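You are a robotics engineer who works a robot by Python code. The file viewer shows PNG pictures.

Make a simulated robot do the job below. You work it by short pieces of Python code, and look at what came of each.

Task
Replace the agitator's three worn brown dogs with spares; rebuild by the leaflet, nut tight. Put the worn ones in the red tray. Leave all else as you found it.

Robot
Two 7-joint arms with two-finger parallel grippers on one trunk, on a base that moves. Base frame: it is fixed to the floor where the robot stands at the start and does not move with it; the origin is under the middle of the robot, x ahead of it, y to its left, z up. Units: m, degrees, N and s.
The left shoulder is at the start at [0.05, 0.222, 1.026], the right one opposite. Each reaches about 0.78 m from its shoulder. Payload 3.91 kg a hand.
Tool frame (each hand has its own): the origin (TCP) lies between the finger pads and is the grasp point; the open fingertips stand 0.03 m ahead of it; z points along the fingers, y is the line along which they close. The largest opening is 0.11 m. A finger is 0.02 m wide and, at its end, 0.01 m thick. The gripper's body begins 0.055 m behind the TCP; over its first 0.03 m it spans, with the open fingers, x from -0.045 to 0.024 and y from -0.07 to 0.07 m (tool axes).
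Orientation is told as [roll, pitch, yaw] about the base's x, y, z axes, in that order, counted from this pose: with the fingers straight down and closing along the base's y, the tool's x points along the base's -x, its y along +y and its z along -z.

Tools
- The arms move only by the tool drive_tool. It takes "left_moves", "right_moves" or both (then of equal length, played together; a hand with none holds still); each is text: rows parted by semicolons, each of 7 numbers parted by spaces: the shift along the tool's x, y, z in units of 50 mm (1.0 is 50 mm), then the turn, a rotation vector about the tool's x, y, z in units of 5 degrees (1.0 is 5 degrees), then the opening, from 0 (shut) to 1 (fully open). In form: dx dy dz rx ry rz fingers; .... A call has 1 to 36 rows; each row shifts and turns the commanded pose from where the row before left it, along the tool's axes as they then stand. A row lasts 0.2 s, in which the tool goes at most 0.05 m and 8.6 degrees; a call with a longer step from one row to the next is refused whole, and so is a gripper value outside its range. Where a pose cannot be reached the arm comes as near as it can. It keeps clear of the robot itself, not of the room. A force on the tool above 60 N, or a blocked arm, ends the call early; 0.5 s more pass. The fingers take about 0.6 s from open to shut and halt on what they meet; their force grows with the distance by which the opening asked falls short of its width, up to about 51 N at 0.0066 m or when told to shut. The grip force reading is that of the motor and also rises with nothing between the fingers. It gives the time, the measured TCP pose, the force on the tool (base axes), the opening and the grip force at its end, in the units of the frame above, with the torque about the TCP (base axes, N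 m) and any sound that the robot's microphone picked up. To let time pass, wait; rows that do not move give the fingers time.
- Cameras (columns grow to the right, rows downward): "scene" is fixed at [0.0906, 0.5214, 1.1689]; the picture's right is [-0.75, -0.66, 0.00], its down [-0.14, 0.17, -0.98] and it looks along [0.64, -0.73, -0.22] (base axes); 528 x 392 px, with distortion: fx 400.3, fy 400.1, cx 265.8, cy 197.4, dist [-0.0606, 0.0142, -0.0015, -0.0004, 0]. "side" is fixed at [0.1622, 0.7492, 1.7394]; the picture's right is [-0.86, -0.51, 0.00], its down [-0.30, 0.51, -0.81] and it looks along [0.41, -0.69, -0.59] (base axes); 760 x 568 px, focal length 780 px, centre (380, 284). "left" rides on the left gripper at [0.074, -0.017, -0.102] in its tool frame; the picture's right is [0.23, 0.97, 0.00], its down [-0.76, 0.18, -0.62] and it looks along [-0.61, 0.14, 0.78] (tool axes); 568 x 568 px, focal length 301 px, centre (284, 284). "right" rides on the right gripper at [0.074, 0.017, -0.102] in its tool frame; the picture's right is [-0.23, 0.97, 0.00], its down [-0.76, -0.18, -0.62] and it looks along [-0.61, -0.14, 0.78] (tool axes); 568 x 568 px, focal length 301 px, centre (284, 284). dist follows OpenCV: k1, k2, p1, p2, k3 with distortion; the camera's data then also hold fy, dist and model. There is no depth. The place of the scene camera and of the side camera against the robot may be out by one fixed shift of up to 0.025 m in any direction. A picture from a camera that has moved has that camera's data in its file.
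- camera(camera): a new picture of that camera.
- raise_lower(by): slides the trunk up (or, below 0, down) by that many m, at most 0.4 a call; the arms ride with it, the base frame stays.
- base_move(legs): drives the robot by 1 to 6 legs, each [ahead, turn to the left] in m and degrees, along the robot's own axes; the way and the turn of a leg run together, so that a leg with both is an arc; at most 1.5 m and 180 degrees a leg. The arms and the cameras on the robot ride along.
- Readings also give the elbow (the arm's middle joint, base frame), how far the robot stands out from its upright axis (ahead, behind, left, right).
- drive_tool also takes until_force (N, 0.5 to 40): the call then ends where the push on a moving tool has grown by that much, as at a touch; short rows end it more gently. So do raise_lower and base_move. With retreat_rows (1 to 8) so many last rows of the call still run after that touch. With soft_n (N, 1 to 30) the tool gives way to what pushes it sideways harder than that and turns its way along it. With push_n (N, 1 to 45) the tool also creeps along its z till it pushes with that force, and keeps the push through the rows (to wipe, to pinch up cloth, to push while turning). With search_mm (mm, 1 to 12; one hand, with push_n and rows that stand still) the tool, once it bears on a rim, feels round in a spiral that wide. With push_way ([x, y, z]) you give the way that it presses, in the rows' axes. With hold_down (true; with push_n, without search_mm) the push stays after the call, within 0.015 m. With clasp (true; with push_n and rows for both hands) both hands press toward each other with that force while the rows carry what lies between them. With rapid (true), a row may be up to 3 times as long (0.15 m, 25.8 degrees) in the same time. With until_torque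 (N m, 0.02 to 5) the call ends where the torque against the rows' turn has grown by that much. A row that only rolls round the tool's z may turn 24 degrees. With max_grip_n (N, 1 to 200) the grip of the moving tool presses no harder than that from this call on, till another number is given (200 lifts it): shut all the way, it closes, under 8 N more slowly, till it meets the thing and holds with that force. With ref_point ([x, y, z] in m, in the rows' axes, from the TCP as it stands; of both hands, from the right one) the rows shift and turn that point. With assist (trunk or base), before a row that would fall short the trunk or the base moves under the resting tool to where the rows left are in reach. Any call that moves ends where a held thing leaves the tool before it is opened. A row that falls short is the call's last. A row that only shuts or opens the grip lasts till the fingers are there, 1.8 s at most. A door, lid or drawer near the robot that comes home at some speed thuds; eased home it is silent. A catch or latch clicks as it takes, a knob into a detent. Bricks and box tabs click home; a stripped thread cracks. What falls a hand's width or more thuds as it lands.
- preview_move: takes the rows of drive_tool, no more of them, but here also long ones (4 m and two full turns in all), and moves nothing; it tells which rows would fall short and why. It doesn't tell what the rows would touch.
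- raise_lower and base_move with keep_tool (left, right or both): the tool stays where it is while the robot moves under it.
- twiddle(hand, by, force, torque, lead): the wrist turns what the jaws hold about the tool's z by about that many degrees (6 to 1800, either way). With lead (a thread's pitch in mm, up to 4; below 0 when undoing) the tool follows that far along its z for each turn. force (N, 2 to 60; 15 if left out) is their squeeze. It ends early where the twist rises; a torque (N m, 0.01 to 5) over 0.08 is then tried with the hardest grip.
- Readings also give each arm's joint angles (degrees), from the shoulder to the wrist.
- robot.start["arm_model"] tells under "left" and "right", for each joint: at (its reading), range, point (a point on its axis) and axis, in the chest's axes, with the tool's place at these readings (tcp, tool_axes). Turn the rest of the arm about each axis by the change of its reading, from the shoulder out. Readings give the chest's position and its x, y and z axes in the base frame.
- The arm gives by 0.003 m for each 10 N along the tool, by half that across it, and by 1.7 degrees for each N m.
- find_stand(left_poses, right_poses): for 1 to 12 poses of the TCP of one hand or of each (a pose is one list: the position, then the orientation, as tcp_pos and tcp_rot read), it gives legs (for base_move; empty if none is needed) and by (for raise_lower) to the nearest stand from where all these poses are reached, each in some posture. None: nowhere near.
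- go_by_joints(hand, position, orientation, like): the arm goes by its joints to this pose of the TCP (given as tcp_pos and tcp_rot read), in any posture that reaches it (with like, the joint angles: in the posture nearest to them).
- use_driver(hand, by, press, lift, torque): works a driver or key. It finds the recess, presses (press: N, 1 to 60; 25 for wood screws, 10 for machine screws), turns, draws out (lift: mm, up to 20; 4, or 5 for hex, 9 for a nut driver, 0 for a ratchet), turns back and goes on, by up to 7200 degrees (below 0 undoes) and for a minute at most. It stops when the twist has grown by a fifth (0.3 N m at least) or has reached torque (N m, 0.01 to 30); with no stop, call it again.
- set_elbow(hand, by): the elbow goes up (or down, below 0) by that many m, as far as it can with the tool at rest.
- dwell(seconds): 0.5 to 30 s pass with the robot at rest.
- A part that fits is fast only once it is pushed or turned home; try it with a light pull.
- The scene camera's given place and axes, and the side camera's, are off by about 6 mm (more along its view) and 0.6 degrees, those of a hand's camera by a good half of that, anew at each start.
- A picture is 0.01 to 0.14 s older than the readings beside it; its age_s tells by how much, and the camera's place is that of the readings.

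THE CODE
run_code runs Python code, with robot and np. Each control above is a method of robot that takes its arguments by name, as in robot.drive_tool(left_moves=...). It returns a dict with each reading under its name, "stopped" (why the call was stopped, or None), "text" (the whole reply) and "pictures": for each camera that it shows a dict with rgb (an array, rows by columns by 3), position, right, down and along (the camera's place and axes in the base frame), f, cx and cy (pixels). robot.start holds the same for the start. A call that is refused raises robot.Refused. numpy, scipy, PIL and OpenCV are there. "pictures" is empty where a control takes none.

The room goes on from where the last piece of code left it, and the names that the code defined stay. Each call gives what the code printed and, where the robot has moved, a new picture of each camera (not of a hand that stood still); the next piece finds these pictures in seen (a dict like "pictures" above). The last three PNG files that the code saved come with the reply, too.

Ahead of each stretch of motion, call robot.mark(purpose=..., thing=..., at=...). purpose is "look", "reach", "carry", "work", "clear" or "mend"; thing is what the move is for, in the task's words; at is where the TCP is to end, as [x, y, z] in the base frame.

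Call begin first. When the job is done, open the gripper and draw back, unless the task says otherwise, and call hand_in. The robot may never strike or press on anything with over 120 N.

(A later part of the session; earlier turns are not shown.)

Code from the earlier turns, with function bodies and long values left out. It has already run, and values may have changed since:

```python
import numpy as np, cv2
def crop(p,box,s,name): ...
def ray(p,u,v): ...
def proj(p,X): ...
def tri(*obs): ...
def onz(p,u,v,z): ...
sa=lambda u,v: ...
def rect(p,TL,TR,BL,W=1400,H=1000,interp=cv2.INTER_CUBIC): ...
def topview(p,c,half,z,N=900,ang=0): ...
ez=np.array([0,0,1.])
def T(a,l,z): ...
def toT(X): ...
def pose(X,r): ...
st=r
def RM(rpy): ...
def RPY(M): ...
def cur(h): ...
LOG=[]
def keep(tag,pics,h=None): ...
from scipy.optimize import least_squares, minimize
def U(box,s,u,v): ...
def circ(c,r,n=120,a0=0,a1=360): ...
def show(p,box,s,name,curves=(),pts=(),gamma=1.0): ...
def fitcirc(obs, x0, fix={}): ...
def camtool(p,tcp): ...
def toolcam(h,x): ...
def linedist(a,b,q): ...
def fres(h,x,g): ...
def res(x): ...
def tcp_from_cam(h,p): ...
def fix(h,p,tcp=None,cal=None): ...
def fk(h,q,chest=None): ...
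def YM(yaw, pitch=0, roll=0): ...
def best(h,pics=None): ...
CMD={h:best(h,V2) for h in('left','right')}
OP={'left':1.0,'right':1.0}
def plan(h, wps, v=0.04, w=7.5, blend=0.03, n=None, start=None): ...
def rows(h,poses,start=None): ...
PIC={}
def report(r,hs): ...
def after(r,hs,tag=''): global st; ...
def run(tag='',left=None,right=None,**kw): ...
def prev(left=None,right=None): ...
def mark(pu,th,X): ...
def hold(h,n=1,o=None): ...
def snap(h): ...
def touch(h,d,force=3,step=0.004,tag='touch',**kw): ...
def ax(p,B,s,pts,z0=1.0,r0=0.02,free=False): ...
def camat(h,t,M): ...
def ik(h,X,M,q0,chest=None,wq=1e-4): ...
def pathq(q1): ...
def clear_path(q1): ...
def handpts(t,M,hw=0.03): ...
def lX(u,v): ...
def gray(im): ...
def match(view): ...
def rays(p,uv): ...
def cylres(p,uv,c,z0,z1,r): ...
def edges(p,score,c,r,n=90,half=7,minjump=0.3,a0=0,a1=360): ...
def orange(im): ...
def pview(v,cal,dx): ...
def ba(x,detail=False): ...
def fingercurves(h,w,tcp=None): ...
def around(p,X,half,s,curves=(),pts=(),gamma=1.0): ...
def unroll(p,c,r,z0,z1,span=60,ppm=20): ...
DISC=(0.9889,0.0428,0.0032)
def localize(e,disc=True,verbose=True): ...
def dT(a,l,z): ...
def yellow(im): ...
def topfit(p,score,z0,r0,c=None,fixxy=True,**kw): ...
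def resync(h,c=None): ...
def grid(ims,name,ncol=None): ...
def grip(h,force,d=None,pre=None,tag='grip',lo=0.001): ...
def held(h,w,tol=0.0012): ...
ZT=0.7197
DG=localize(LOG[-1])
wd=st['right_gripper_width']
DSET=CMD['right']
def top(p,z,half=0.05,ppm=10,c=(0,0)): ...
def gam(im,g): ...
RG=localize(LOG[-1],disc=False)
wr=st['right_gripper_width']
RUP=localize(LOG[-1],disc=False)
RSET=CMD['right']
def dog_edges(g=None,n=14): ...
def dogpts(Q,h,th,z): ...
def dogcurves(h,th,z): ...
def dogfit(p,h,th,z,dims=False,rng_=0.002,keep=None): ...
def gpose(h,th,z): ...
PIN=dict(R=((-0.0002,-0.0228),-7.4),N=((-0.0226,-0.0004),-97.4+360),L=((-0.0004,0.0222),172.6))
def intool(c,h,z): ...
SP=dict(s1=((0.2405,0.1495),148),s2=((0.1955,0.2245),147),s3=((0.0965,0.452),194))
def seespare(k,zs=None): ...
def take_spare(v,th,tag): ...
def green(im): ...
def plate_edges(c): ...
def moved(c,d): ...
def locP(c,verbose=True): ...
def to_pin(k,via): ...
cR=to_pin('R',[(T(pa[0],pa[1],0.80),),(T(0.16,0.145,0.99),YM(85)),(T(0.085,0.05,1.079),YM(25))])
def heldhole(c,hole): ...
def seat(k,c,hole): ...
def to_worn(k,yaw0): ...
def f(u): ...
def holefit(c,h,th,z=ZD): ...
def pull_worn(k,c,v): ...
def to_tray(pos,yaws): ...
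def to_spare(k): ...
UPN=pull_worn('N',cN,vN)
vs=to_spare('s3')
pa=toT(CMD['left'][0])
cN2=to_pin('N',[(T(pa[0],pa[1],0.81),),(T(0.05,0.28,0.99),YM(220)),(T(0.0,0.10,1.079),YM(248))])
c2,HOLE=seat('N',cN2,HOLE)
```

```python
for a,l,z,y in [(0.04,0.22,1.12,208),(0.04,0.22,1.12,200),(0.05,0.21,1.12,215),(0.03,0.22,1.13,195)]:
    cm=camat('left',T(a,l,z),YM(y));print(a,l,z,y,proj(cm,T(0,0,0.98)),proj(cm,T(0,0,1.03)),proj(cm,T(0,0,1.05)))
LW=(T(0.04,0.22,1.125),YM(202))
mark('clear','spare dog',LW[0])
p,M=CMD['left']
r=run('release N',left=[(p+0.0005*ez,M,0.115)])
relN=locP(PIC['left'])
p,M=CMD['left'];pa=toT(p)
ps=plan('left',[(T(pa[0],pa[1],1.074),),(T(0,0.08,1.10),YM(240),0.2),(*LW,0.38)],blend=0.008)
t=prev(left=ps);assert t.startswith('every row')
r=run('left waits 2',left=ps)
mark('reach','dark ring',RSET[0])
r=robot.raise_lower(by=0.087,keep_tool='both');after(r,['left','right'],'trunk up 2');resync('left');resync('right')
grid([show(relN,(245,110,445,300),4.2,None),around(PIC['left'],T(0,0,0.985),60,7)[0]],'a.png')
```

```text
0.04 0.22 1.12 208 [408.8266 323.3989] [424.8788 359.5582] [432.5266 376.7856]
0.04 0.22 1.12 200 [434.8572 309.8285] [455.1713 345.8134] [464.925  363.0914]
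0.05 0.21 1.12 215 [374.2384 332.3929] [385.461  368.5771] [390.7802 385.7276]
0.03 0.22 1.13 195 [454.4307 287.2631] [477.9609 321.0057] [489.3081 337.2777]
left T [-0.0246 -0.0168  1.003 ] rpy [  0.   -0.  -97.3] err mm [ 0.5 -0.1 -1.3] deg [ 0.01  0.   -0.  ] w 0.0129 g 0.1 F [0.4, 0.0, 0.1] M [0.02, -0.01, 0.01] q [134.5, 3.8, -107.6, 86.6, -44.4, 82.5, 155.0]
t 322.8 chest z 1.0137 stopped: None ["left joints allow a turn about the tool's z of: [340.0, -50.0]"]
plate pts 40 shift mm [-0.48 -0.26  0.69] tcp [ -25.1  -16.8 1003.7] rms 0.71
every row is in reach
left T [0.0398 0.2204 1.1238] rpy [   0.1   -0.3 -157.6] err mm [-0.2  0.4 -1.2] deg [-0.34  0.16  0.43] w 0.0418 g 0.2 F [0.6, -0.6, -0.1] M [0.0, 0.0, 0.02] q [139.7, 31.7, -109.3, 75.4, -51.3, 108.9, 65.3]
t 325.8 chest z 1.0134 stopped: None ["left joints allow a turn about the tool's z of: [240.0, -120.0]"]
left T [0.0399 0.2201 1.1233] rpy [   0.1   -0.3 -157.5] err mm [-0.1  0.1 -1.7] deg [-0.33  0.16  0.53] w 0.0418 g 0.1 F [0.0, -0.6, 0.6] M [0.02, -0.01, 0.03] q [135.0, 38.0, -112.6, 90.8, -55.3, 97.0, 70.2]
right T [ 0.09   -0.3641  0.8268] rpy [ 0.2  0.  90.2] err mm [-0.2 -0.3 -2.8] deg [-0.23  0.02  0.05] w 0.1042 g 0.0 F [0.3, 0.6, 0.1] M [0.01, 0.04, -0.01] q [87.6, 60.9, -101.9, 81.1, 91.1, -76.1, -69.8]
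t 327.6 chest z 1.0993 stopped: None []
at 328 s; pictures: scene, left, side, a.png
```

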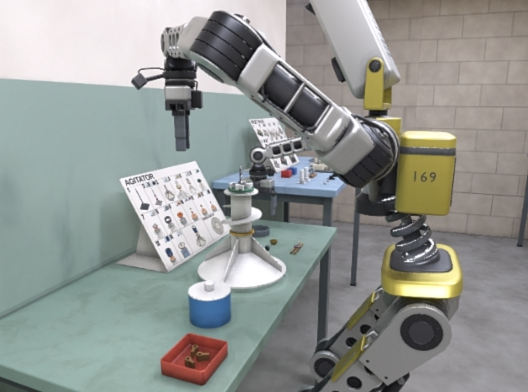

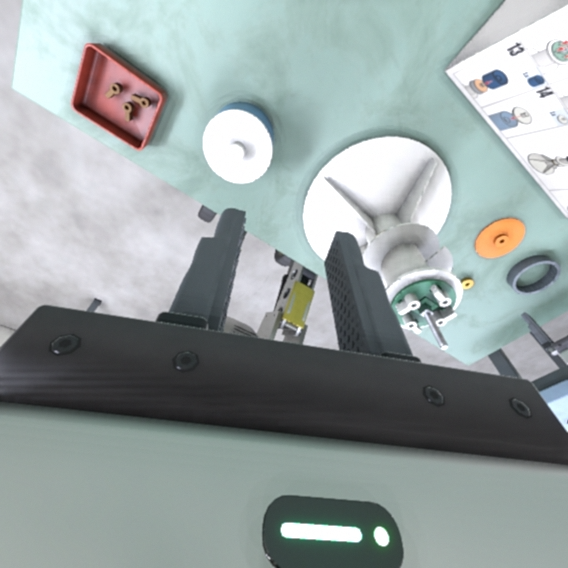

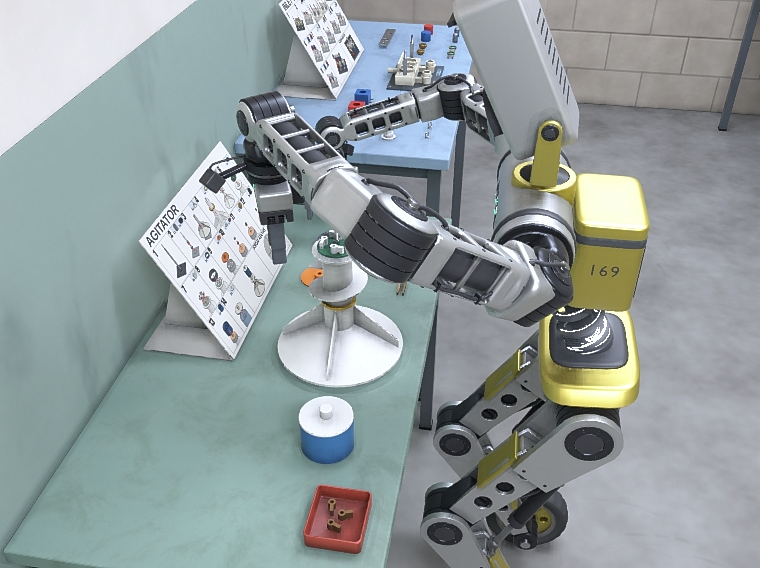

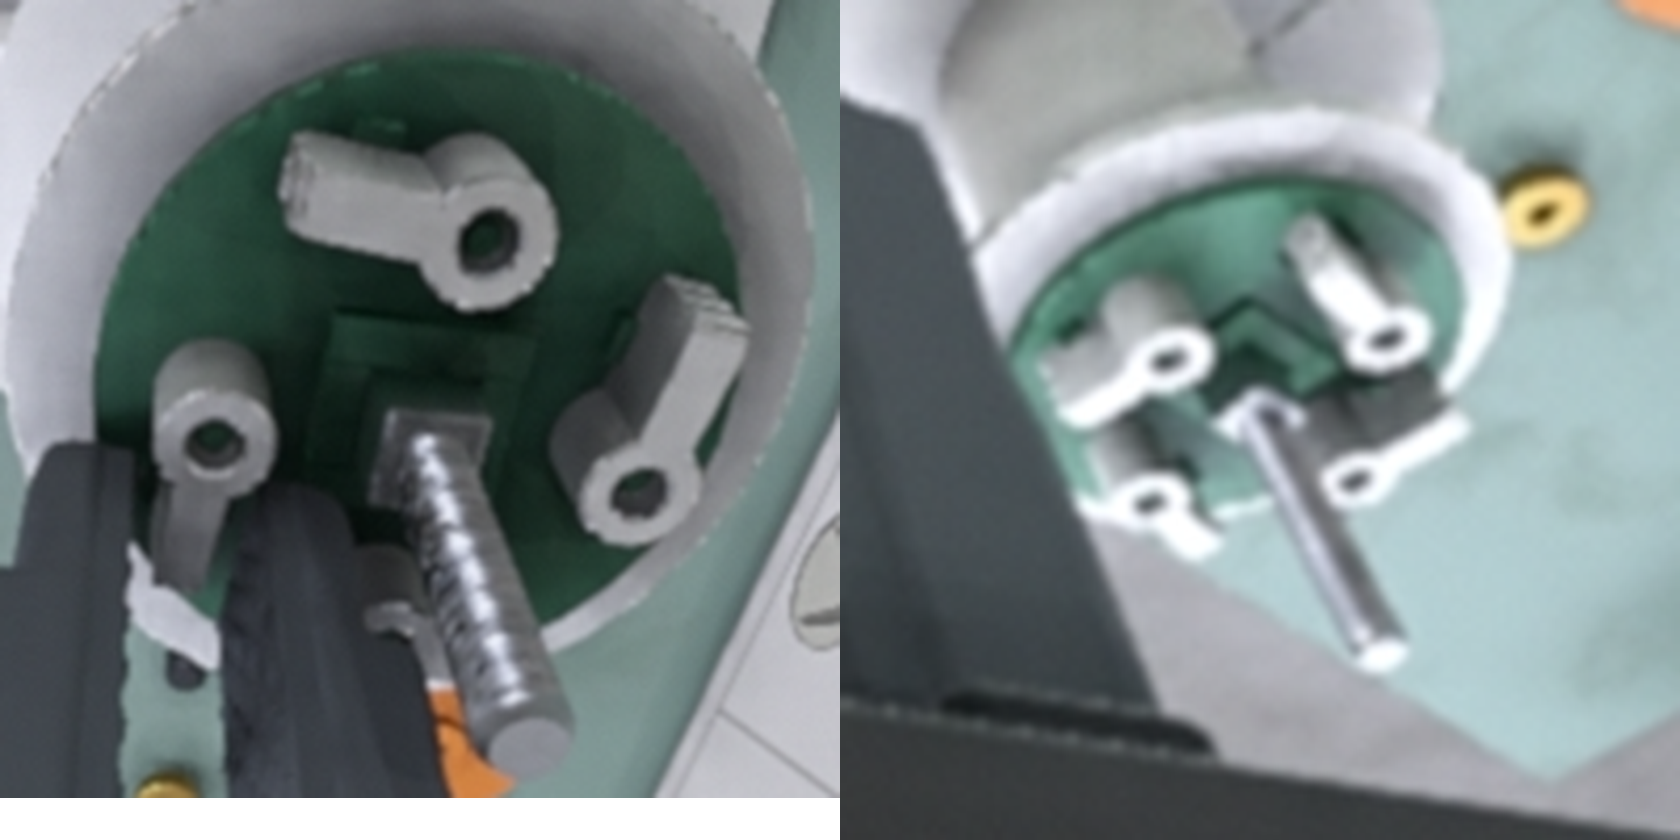

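```python
c=snap('right');rp=toT(RSET[0])
def ringfit(c,ctr,ztop):
    im=c['rgb'].astype(float);sc=(im[...,2]-im[...,1])/25.
    e=edges(c,sc,ctr,0.043,minjump=0.3)
    s=least_squares(lambda u:cylres(c,e,u,ztop-0.0217,ztop,0.043)/0.0002,ctr[:2],x_scale=1e-3,loss='soft_l1');return toT([*s.x,ztop]),len(e),np.sqrt(np.mean(s.fun**2)).round(2)
rf=ringfit(c,T(rp[0],rp[1],0.735),ZT+0.0217);print(rp,rf)
assert np.linalg.norm(rf[0][:2]-rp[:2])<0.002 and rf[1]>40
mark('reach','dark ring',RSET[0])
ps=plan('right',[(T(rf[0][0],rf[0][1],0.7575),YM(90.2),0.88)],v=0.03);ps.append((ps[-1][0],ps[-1][1],0.0))
r=run('regrip ring',right=ps,max_grip_n=20);held('right',wr)
RG2=PIC['right']
mark('carry','dark ring',T(0,0,1.0015))
p=CMD['right'][0]
ps=plan('right',[(p+0.17*ez,),(T(0.03,-0.16,1.092),YM(90.2)),(T(-0.0002,-0.0005,1.092),),(T(-0.0002,-0.0005,1.031),)],blend=0.012,v=0.038)
t=prev(right=ps);assert t.startswith('every row')
r=run('ring over dogs',right=ps);held('right',wr)
cR=localize(LOG[-1],disc=False)
grid([show(RUP,(195,130,385,330),4.3,None),show(cR,(195,130,385,330),4.3,None)],'a.png')
```

```text
[ 0.0902 -0.3645  0.758 ] (array([ 0.0903, -0.3608,  0.7414]), 67, np.float64(5.99))
Traceback (most recent call last):
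  File "code89", line 8, in <module>
    assert np.linalg.norm(rf[0][:2]-rp[:2])<0.002 and rf[1]>40
           ^^^^^^^^^^^^^^^^^^^^^^^^^^^^^^^^^^^^^^^^^^^^^^^^^^^
AssertionError
at 328 s; pictures: none, as the robot has not moved
```

```python
cv=[circ(T(rp[0],rp[1],ZT+0.0217),0.043),circ(T(rp[0],rp[1],ZT),0.043),circ(T(rp[0],rp[1],ZT+0.0217),0.0372)]
e=[e for e in LOG if e['tag']=='release ring'][0];c0=fix('right',e['p'],e['tcp'])
grid([show(c,(205,105,375,270),5,None,cv),show(c0,(205,105,375,270),5,None,cv)],'a.png')
```

```text
at 328 s; pictures: a.png
```

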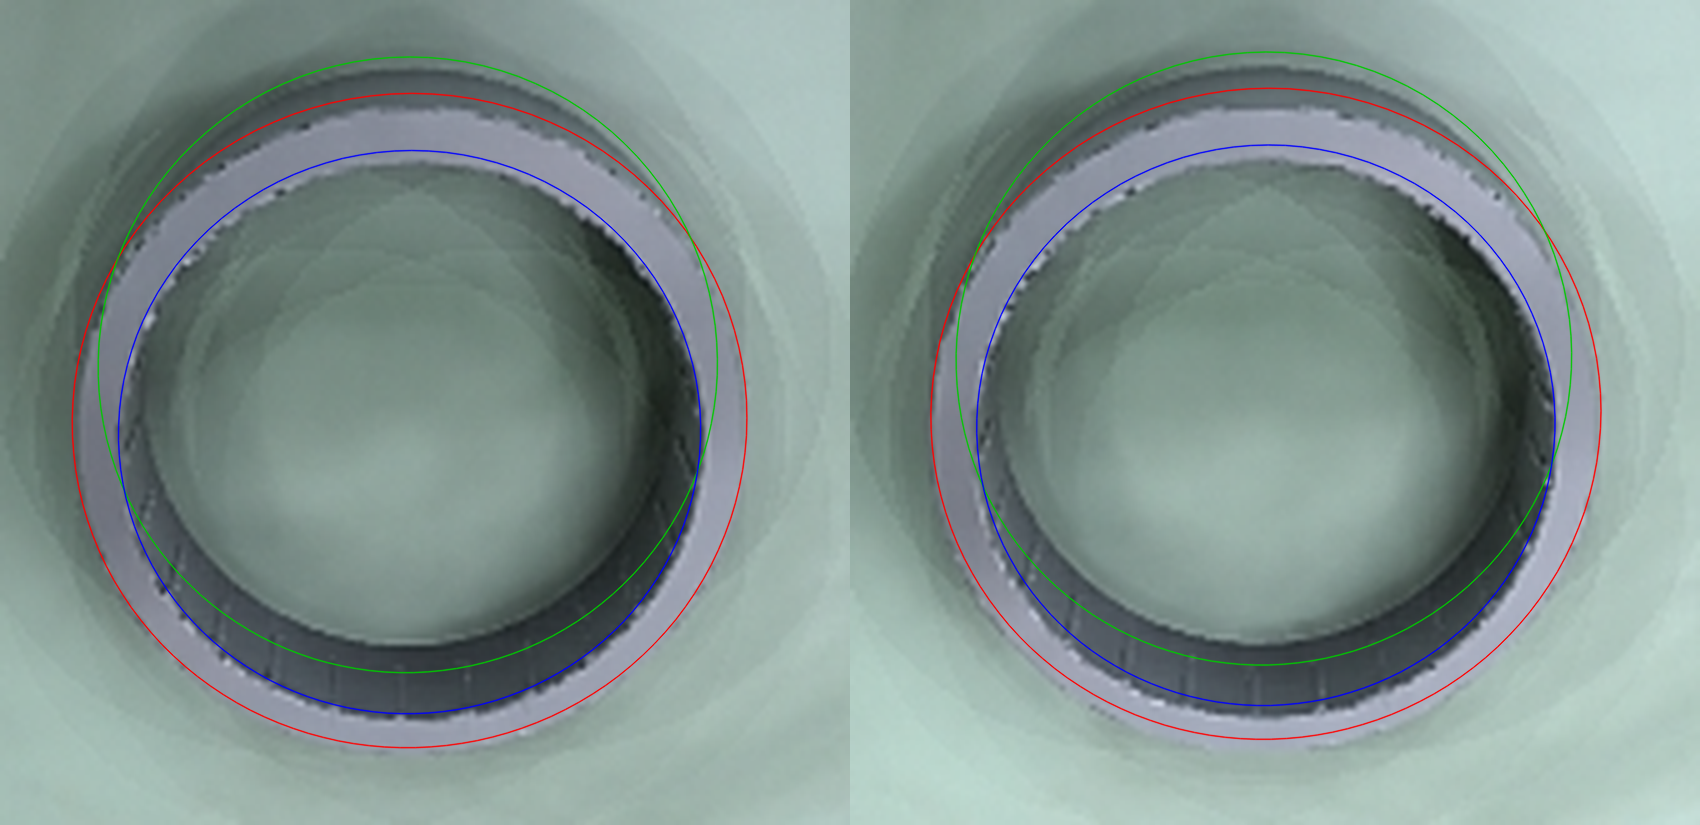

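```python
mark('reach','dark ring',RSET[0])
ps=plan('right',[(T(0.0902,-0.3640,0.7578),YM(90.2),0.88)],v=0.03);ps.append((ps[-1][0],ps[-1][1],0.0))
r=run('regrip ring',right=ps,max_grip_n=20);held('right',wr)
RG2=PIC['right']
mark('carry','dark ring',T(0,0,1.0015))
p=CMD['right'][0]
ps=plan('right',[(p+0.17*ez,),(T(0.03,-0.16,1.092),YM(90.2)),(T(-0.0002,-0.0005,1.092),),(T(-0.0002,-0.0005,1.030),)],blend=0.012,v=0.038)
t=prev(right=ps);assert t.startswith('every row')
r=run('ring over dogs',right=ps);held('right',wr)
cR=localize(LOG[-1],disc=False)
grid([show(RUP,(195,130,385,330),4.5,None),show(cR,(195,130,385,330),4.5,None)],'a.png')
def shift(A,B_,box,mask=None):
    a=gray(A['rgb'])[box[1]:box[3],box[0]:box[2]];b=gray(B_['rgb'])[box[1]:box[3],box[0]:box[2]]
    W=np.eye(2,3,dtype=np.float32);cc,W=cv2.findTransformECC(a,b,W,cv2.MOTION_TRANSLATION,(3,200,1e-6),mask,3);return W[:,2].round(2),round(cc,2)
print('ring far edge',shift(RUP,cR,(240,305,340,330)),'ring near',shift(RUP,cR,(250,160,330,178)),'shaft',shift(RUP,cR,(272,205,310,230)))
```

```text
right T [ 0.0898 -0.364   0.7603] rpy [-0.  -0.1 90.2] err mm [-0.4  0.   2.5] deg [0.07 0.   0.02] w 0.0852 g 18.4 F [-0.2, 0.4, 0.5] M [-0.04, -0.04, 0.02] q [78.9, 57.5, -102.2, 75.7, 89.5, -67.5, -71.0]
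t 330.1 chest z 1.0993 stopped: None ["right joints allow a turn about the tool's z of: [240.0, -100.0]"]
every row is in reach
right T [ 0.0006 -0.0005  1.0335] rpy [-0.1 -0.1 90.2] err mm [ 0.8 -0.   3.5] deg [ 0.09 -0.02 -0.04] w 0.0852 g 18.3 F [-0.1, -1.3, -0.3] M [0.01, -0.01, -0.01] q [110.4, 20.8, -90.5, 99.1, 109.9, -93.5, -11.1]
t 334.5 chest z 1.0998 stopped: None ["right joints allow a turn about the tool's z of: [220.0, -160.0]"]
ring over dogs 20 0 read [   0.6   -0.5 1033.5] seen [   0.8   -0.5 1033.1] tip [   0.8   -0.4 1004.1] cmd [  -0.2   -0.5 1030. ]
ring far edge (array([ 0.53, -1.81], dtype=float32), 0.99) ring near (array([-0.87, -0.5 ], dtype=float32), 0.97) shaft (array([ 1.09, -4.6 ], dtype=float32), 0.96)
at 334 s; pictures: scene, right, side, a.png
```

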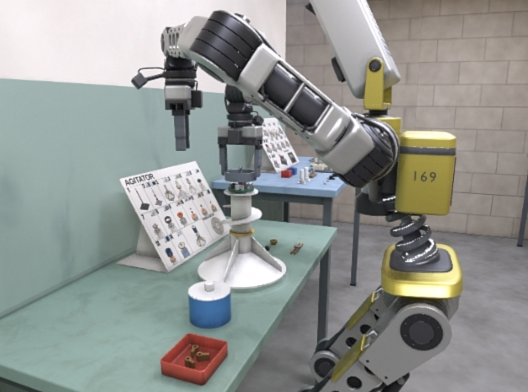

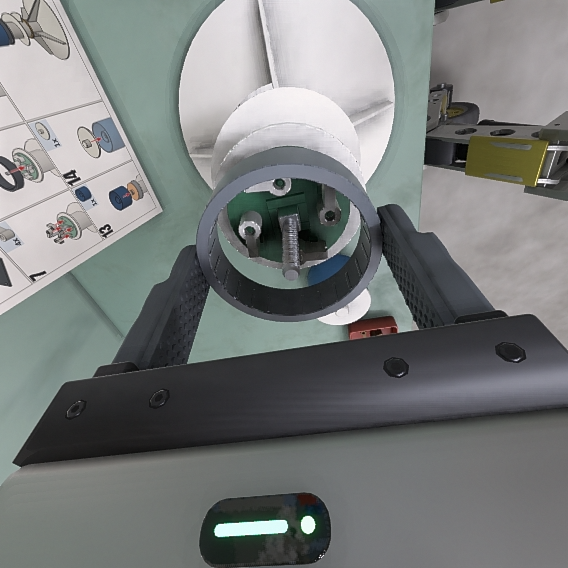

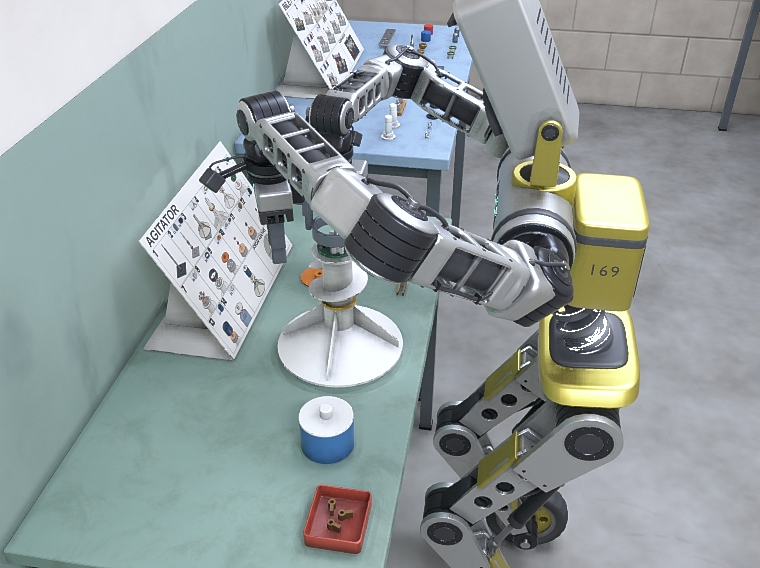

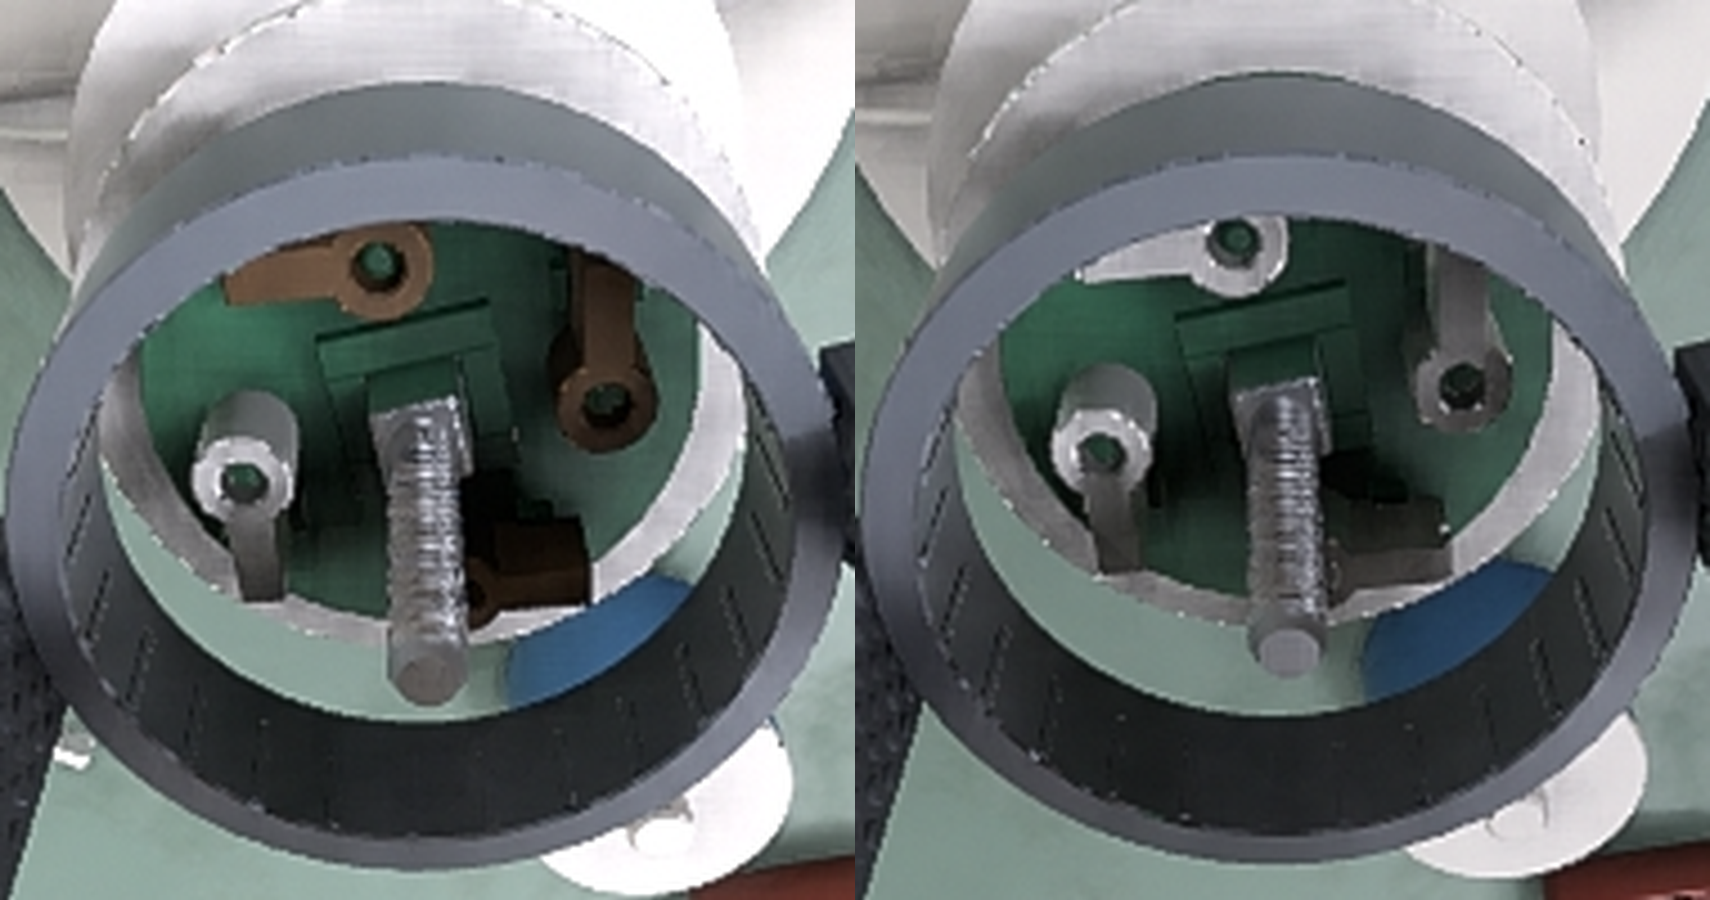

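```python
resync('right',cR);N=YM(90.2)
ps=[(T(-0.0003,-0.0005,z),N,0.0) for z in list(np.arange(1.030,1.008,-0.004))+list(np.arange(1.008,0.997,-0.002))]
r=run('ring home',right=ps,until_force=4)
c=localize(LOG[-1],disc=False);resync('right',c)
Lb=snap('left')
grid([show(RG,(195,130,385,330),4.5,None),show(c,(195,130,385,330),4.5,None)],'a.png')
```

```text
right T [-0.0012 -0.0004  1.0029] rpy [-0.1 -0.1 90.2] err mm [-0.9  0.1  4.9] deg [ 0.13 -0.05  0.03] w 0.0852 g 18.8 F [-0.3, 0.4, 0.8] M [-0.03, 0.05, -0.01] q [107.2, 21.3, -92.1, 101.5, 106.5, -90.7, -9.9]
t 337.4 chest z 1.0997 stopped: stopped in row 12 (right hand): the force on the tool changed by as much as was asked; the commanded pose now lies on the row's line, as far along as the tool got ["right joints allow a turn about the tool's z of: [220.0, -160.0]", "stopped in row 12 (right hand): the force on the tool changed by as much as was asked; the commanded pose now lies on the row's line, as far along as the tool got"]
ring home 15 0 read [  -1.2   -0.4 1002.9] seen [  -0.3   -0.5 1002.2] tip [ -0.3  -0.4 973.3] cmd [ -0.3  -0.5 998. ]
at 337 s; pictures: scene, right, side, a.png
```

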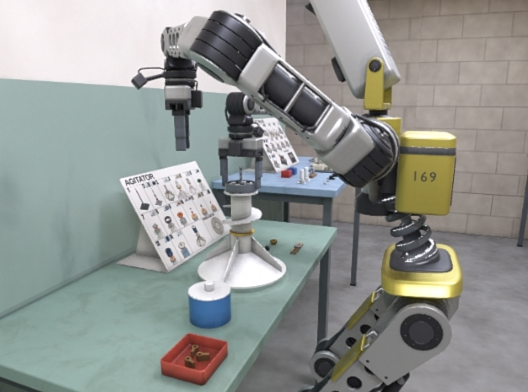

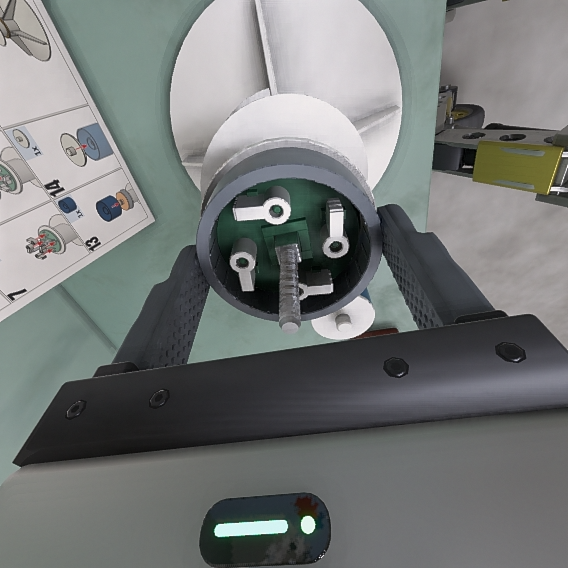

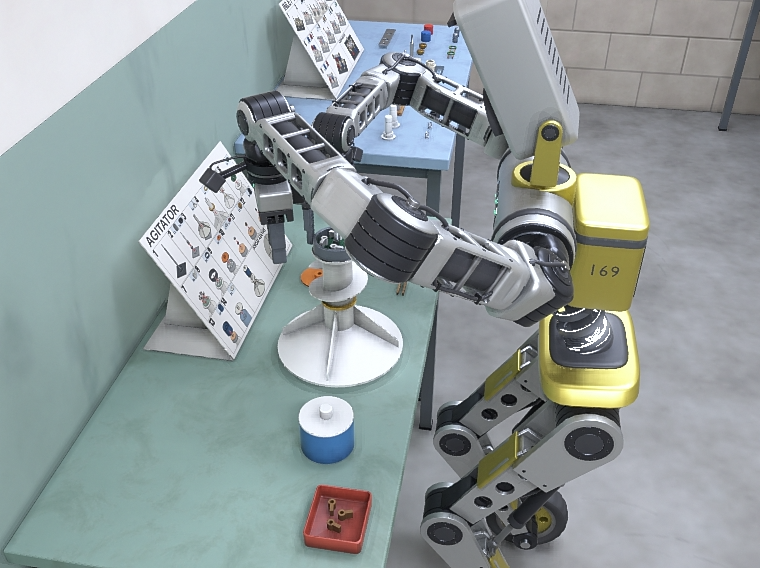

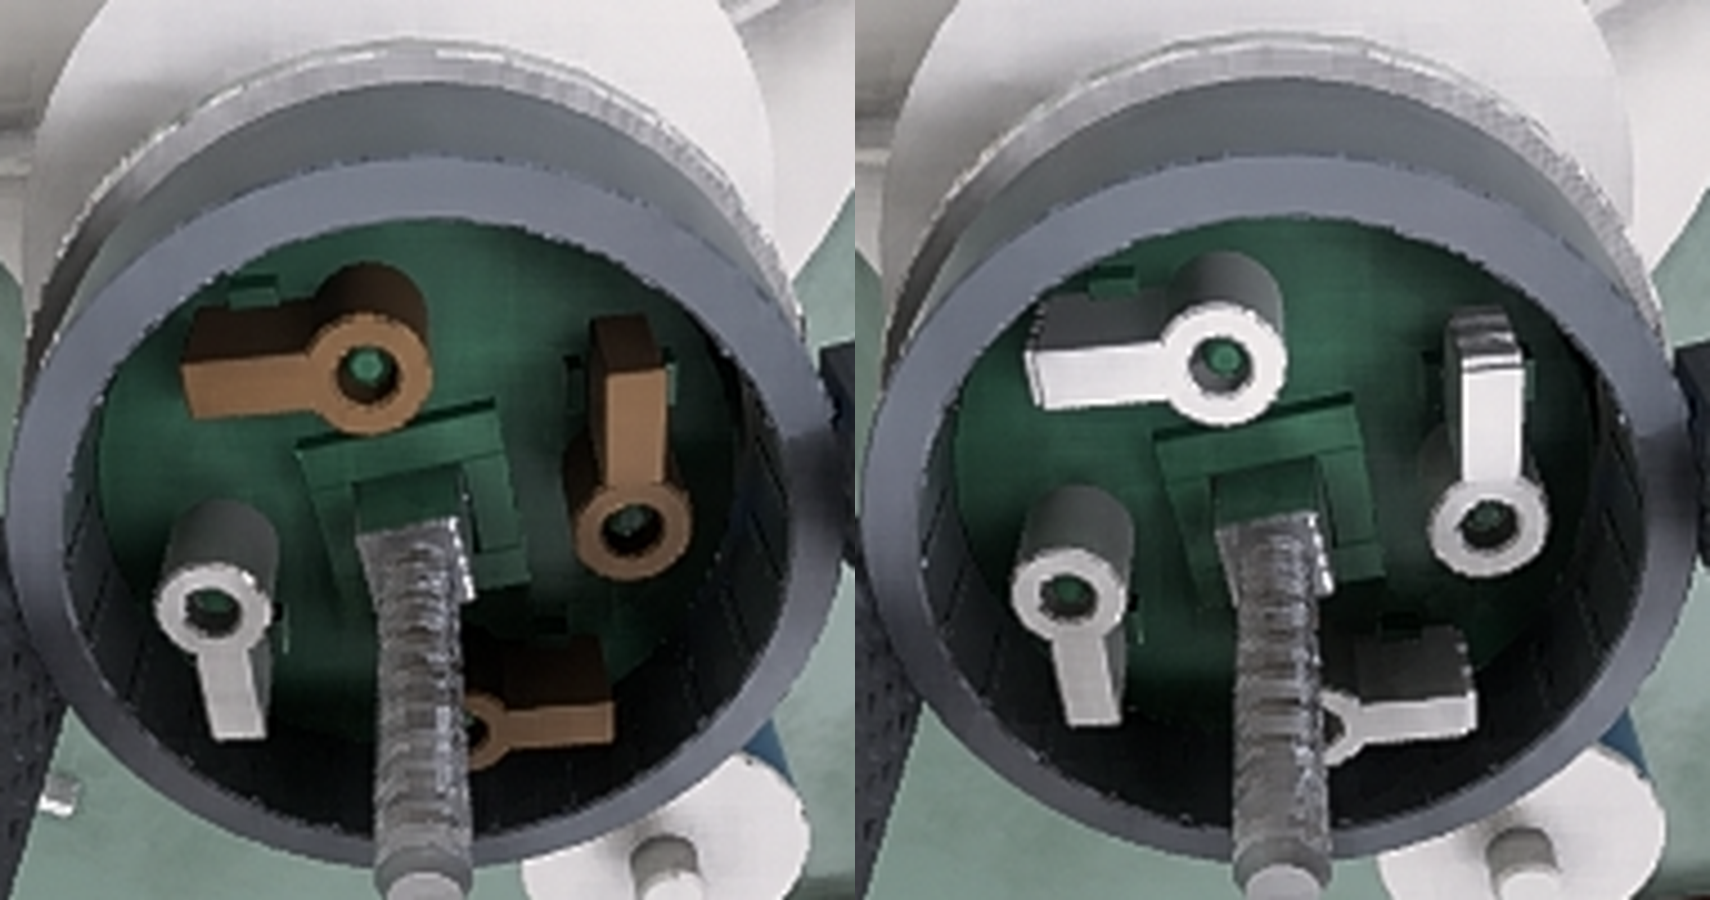

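```python
RINGHOME=c
mark('clear','dark ring',T(0,0,1.085))
r=run('release ring 2',right=hold('right',1,0.9))
dp=toT(DSET[0])
mark('reach','orange disc',DSET[0])
ps=plan('right',[(T(0,0,1.082),),(T(0.03,-0.12,1.082),None,0.7),(T(dp[0],dp[1],0.93),YM(89.8),0.33),(T(dp[0],dp[1],dp[2]+0.016),)],blend=0.012)
t=prev(right=ps);assert t.startswith('every row')
r=run('over disc',right=ps)
def discfit(c,ctr,ztop):
    e=edges(c,orange(c['rgb']),ctr,0.0428,minjump=0.6)
    s=least_squares(lambda u:cylres(c,e,u[:2],u[2]-DISC[2],u[2],DISC[1])/0.00015,[ctr[0],ctr[1],ztop],x_scale=1e-3,loss='cauchy');return s.x,len(e),float(np.median(np.abs(s.fun)).round(2))
c=PIC['right'];X,n,e_=discfit(c,T(dp[0],dp[1],0.722),0.723);print(toT(X),n,e_,dp)
def tl(c,X): return c['tcp'][1].T@(X-c['tcp'][0])
print('disc in tool now',tl(c,X)*1e3,'at removal',tl(DG,discfit(DG,T(0,0,0.988),0.9889)[0])*1e3)
DISCX=X
```

```text
right T [-0.0011 -0.0005  1.0028] rpy [-0.  -0.2 90.2] err mm [-0.8 -0.   0.6] deg [-0.04  0.05  0.02] w 0.0991 g 0.0 F [0.6, -0.3, 0.2] M [0.0, 0.0, -0.02] q [107.2, 21.3, -92.1, 101.5, 106.5, -90.7, -9.9]
t 338.0 chest z 1.0998 stopped: None ["right joints allow a turn about the tool's z of: [220.0, -160.0]"]
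every row is in reach
right T [ 0.0977 -0.2373  0.7702] rpy [ 0.2  0.3 90. ] err mm [-0.6 -1.2  0.2] deg [-0.39  0.1   0.16] w 0.0391 g 0.0 F [0.5, -0.6, 0.4] M [-0.02, -0.02, 0.0] q [81.0, 46.0, -102.8, 83.8, 85.5, -70.7, -50.4]
t 341.8 chest z 1.0996 stopped: None ["right joints allow a turn about the tool's z of: [220.0, -120.0]"]
[ 0.0981 -0.2367  0.7232] 71 0.48 [ 0.0983 -0.2361  0.754 ]
disc in tool now [-0.8221 -0.6093 47.0649] at removal [ 0.0389  0.08   30.523 ]
at 342 s; pictures: scene, right, side
```

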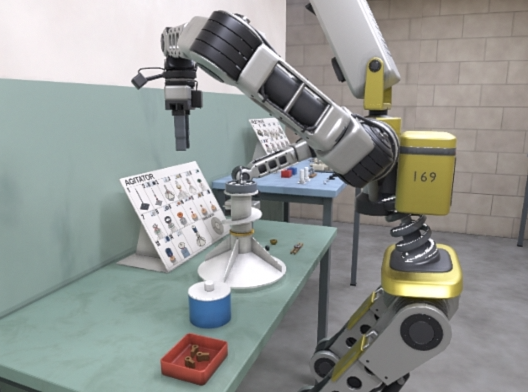

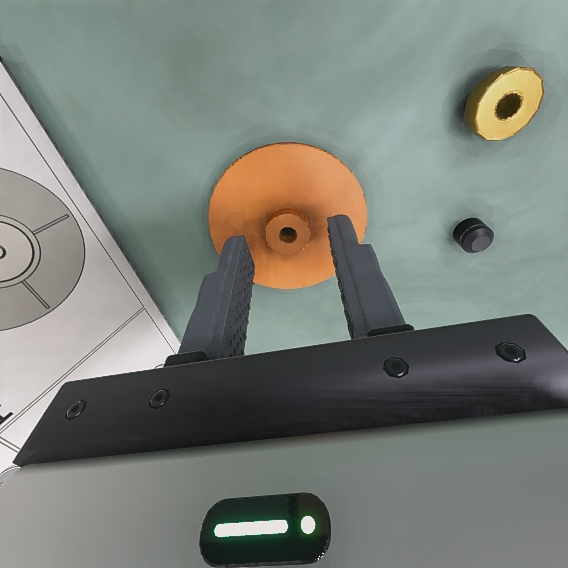

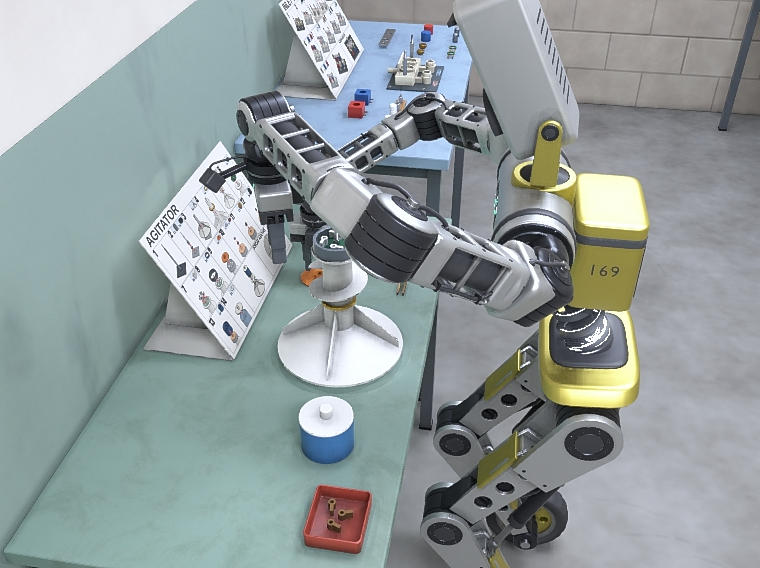

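```python
import inspect
print(OP, {h:toT(CMD[h][0]) if isinstance(CMD[h],(tuple,list)) else CMD[h] for h in CMD})
print([ (i,l[0] if isinstance(l,(tuple,list)) else l.get('tag')) for i,l in enumerate(LOG)][-90:])
```

```text
{'left': 0.38, 'right': 0.33} {'left': array([0.0399, 0.2201, 1.1233]), 'right': array([ 0.0983, -0.2361,  0.77  ])}
[(11, 'above cap'), (12, 'grip cap'), (13, 'pull cap'), (14, 'cap over table'), (15, 'cap down'), (16, 'release cap'), (17, 'at nut'), (18, 'centre on nut'), (19, 'twiddle1'), (20, 'twiddle2'), (21, 'trunk up'), (22, 'trunk up'), (23, 'twiddle3'), (24, 'nut up'), (25, 'nut over table'), (26, 'at nut again'), (27, 'grip nut'), (28, 'nut up'), (29, 'nut over table'), (30, 'nut down'), (31, 'release nut'), (32, 'at washers'), (33, 'grip washers'), (34, 'washers up'), (35, 'washers over rails'), (36, 'washers down'), (37, 'release washers'), (38, 'at disc'), (39, 'grip disc'), (40, 'disc up'), (41, 'disc over table'), (42, 'disc down'), (43, 'release disc'), (44, 'above ring'), (45, 'grip ring'), (46, 'ring up'), (47, 'ring over table'), (48, 'ring down'), (49, 'release ring'), (50, 'trunk down'), (51, 'trunk down'), (52, 'over dog R'), (53, 'at dog R'), (54, 'grip dog R'), (55, 'dog R up'), (56, 'over tray 1'), (57, 'dog in tray'), (58, 'release in tray'), (59, 'over s2'), (60, 'over s2 again'), (61, 'at s2'), (62, 'grip s2'), (63, 'spare over R'), (64, 'seat R'), (65, 'seat R home'), (66, 'release R'), (67, 'over dog L'), (68, 'at dog L'), (69, 'grip dog L'), (70, 'dog up L'), (71, 'over tray'), (72, 'dog in tray'), (73, 'release in tray'), (74, 'over s1'), (75, 'at s1'), (76, 'grip s1'), (77, 'spare over L'), (78, 'seat L'), (79, 'release L'), (80, 'over dog N'), (81, 'at dog N'), (82, 'grip dog N'), (83, 'dog up N'), (84, 'over tray'),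 (85, 'dog in tray'), (86, 'release in tray'), (87, 'over s3'), (88, 'at s3'), (89, 'grip s3'), (90, 'spare over N'), (91, 'seat N'), (92, 'release N'), (93, 'left waits 2'), (94, 'trunk up 2'), (95, 'trunk up 2'), (96, 'regrip ring'), (97, 'ring over dogs'), (98, 'ring home'), (99, 'release ring 2'), (100, 'over disc')]
at 342 s; pictures: none, as the robot has not moved
```

```python
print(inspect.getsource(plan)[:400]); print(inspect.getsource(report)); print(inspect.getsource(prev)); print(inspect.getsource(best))
c=snap('right'); cl=snap('left')
sd=robot.camera(camera='side')['pictures']['side']; sc=robot.camera(camera='scene')['pictures']['scene']
grid([c['rgb'],cl['rgb'],sc['rgb'],sd['rgb']],'a.png',2)
for i in (38,39,40,41,42,43,32,33,34,35,36,37,96,97,98,99,100):
    e=LOG[i]; print(i,e['tag'],toT(e['tcp'][0]).round(4),toT(e['cmd'][0]).round(4) if 'cmd' in e else '',round(e['w'],4))
print(toT(DISCX) if len(DISCX)==3 else DISCX)
```

```text
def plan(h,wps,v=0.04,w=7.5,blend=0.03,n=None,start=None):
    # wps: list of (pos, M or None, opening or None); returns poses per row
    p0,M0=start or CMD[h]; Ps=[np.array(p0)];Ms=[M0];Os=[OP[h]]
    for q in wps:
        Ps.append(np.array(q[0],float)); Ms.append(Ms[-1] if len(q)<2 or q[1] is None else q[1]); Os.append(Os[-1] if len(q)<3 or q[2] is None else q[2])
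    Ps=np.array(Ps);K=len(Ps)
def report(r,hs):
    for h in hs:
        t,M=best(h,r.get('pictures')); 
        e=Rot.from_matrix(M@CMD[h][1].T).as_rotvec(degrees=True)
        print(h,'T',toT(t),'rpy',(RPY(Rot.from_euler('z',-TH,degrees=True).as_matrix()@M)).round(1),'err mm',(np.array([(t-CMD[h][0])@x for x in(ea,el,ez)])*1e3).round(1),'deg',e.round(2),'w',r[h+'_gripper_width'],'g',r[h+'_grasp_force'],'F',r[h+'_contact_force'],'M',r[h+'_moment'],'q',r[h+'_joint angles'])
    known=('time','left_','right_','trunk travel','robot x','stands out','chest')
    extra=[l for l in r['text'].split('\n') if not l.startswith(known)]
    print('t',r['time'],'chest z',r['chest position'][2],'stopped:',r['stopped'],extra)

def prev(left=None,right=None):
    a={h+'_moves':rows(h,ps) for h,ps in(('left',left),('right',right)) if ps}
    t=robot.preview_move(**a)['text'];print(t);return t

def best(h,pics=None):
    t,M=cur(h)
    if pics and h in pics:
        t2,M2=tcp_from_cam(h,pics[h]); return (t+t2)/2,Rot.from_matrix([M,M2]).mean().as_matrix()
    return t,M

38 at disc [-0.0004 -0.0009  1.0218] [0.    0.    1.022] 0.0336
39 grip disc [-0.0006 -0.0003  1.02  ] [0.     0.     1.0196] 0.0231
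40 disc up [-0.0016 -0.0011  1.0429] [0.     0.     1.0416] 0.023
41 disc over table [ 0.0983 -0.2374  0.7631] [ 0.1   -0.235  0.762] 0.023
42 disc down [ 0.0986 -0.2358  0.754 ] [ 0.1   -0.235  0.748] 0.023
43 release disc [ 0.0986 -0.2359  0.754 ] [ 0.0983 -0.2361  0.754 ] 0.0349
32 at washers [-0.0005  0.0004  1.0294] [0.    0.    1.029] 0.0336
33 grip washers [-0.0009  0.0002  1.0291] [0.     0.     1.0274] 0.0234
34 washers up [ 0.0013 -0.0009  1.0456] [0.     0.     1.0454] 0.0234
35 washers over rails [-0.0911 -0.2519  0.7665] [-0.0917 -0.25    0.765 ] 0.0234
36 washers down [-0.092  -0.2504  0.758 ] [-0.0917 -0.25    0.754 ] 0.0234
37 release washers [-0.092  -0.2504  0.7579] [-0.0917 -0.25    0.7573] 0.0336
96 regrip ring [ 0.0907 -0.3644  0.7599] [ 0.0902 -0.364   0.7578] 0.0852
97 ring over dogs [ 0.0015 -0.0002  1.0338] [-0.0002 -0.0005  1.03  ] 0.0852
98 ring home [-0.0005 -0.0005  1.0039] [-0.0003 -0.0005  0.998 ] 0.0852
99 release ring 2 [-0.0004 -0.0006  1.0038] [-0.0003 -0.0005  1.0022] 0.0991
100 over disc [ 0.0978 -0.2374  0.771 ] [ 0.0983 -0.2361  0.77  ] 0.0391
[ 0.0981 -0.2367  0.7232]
at 342 s; pictures: a.png
```

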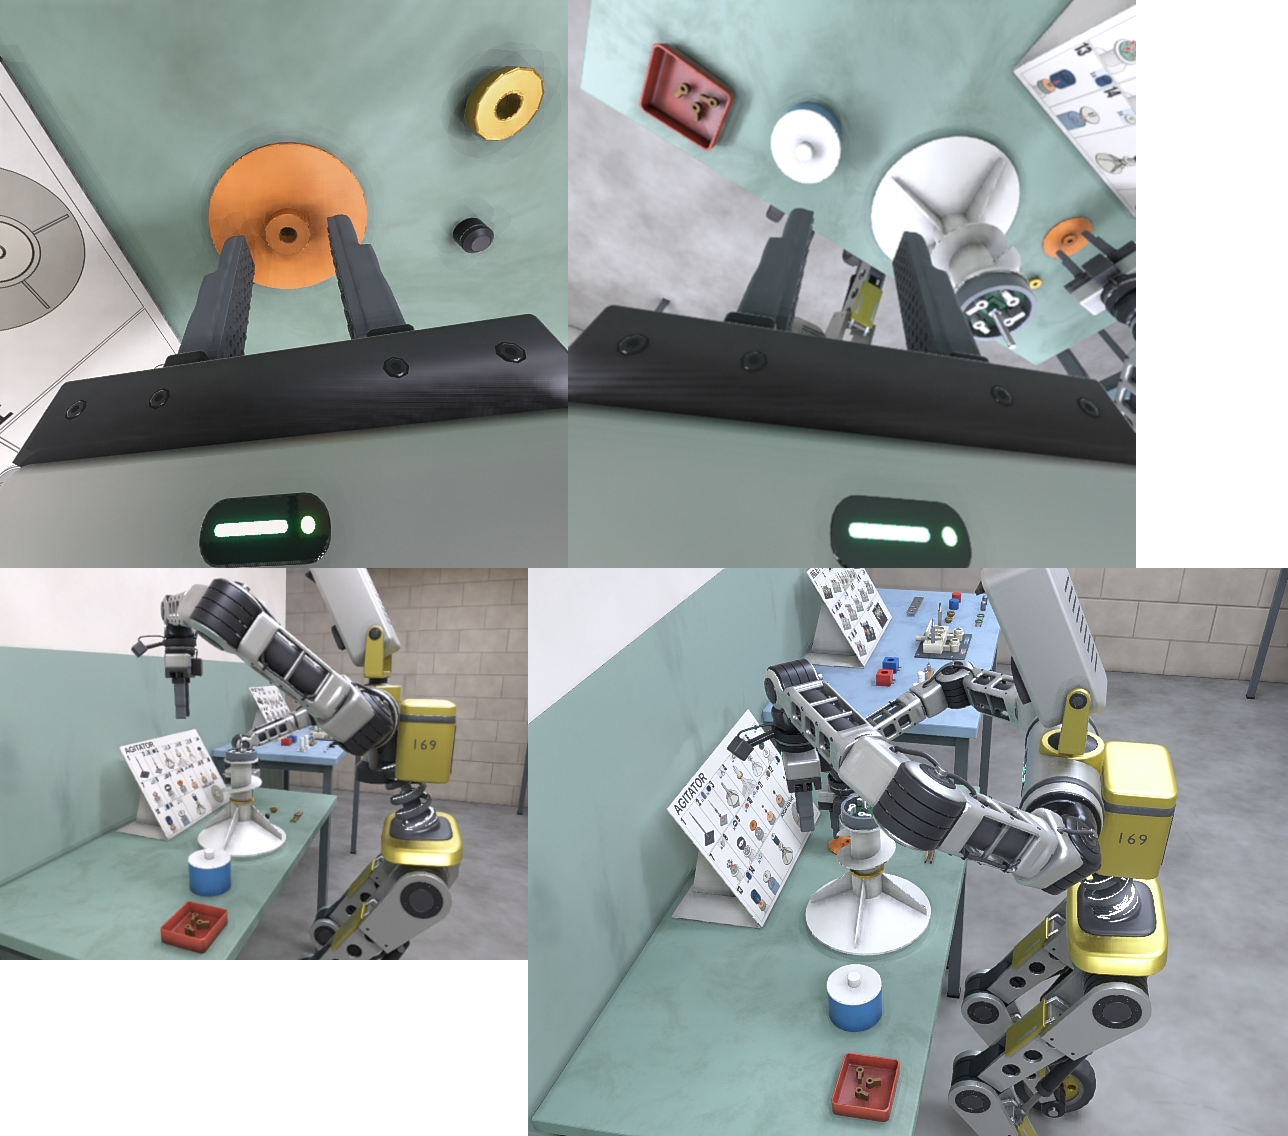

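```python
p,M=CMD['right']
d=M@np.array([-0.0007,-0.0006,0.0165])
mark('reach','orange disc',p+d)
ps=plan('right',[(p+d,None,0.30)],v=0.012)
ps.append((ps[-1][0],ps[-1][1],0.0))
r=run('regrip disc',right=ps,max_grip_n=25)
c=PIC['right']
print(st['right_gripper_width'],wd)
print(shift(DG,c,(200,200,380,330)))
grid([show(DG,(150,150,420,400),3,None),show(c,(150,150,420,400),3,None)],'a.png')
```

```text
right T [ 0.099  -0.2365  0.7536] rpy [-0.1  0.2 89.9] err mm [ 0.1 -1.1  0.1] deg [-0.14 -0.15  0.12] w 0.0231 g 22.6 F [0.2, -0.2, -0.4] M [0.02, 0.0, 0.02] q [79.0, 45.3, -102.9, 82.5, 84.3, -68.5, -50.5]
t 343.8 chest z 1.0996 stopped: None ["right joints allow a turn about the tool's z of: [220.0, -120.0]"]
0.0231 0.0231
(array([-0.61, -0.82], dtype=float32), 0.9)
at 344 s; pictures: scene, right, side, a.png
```

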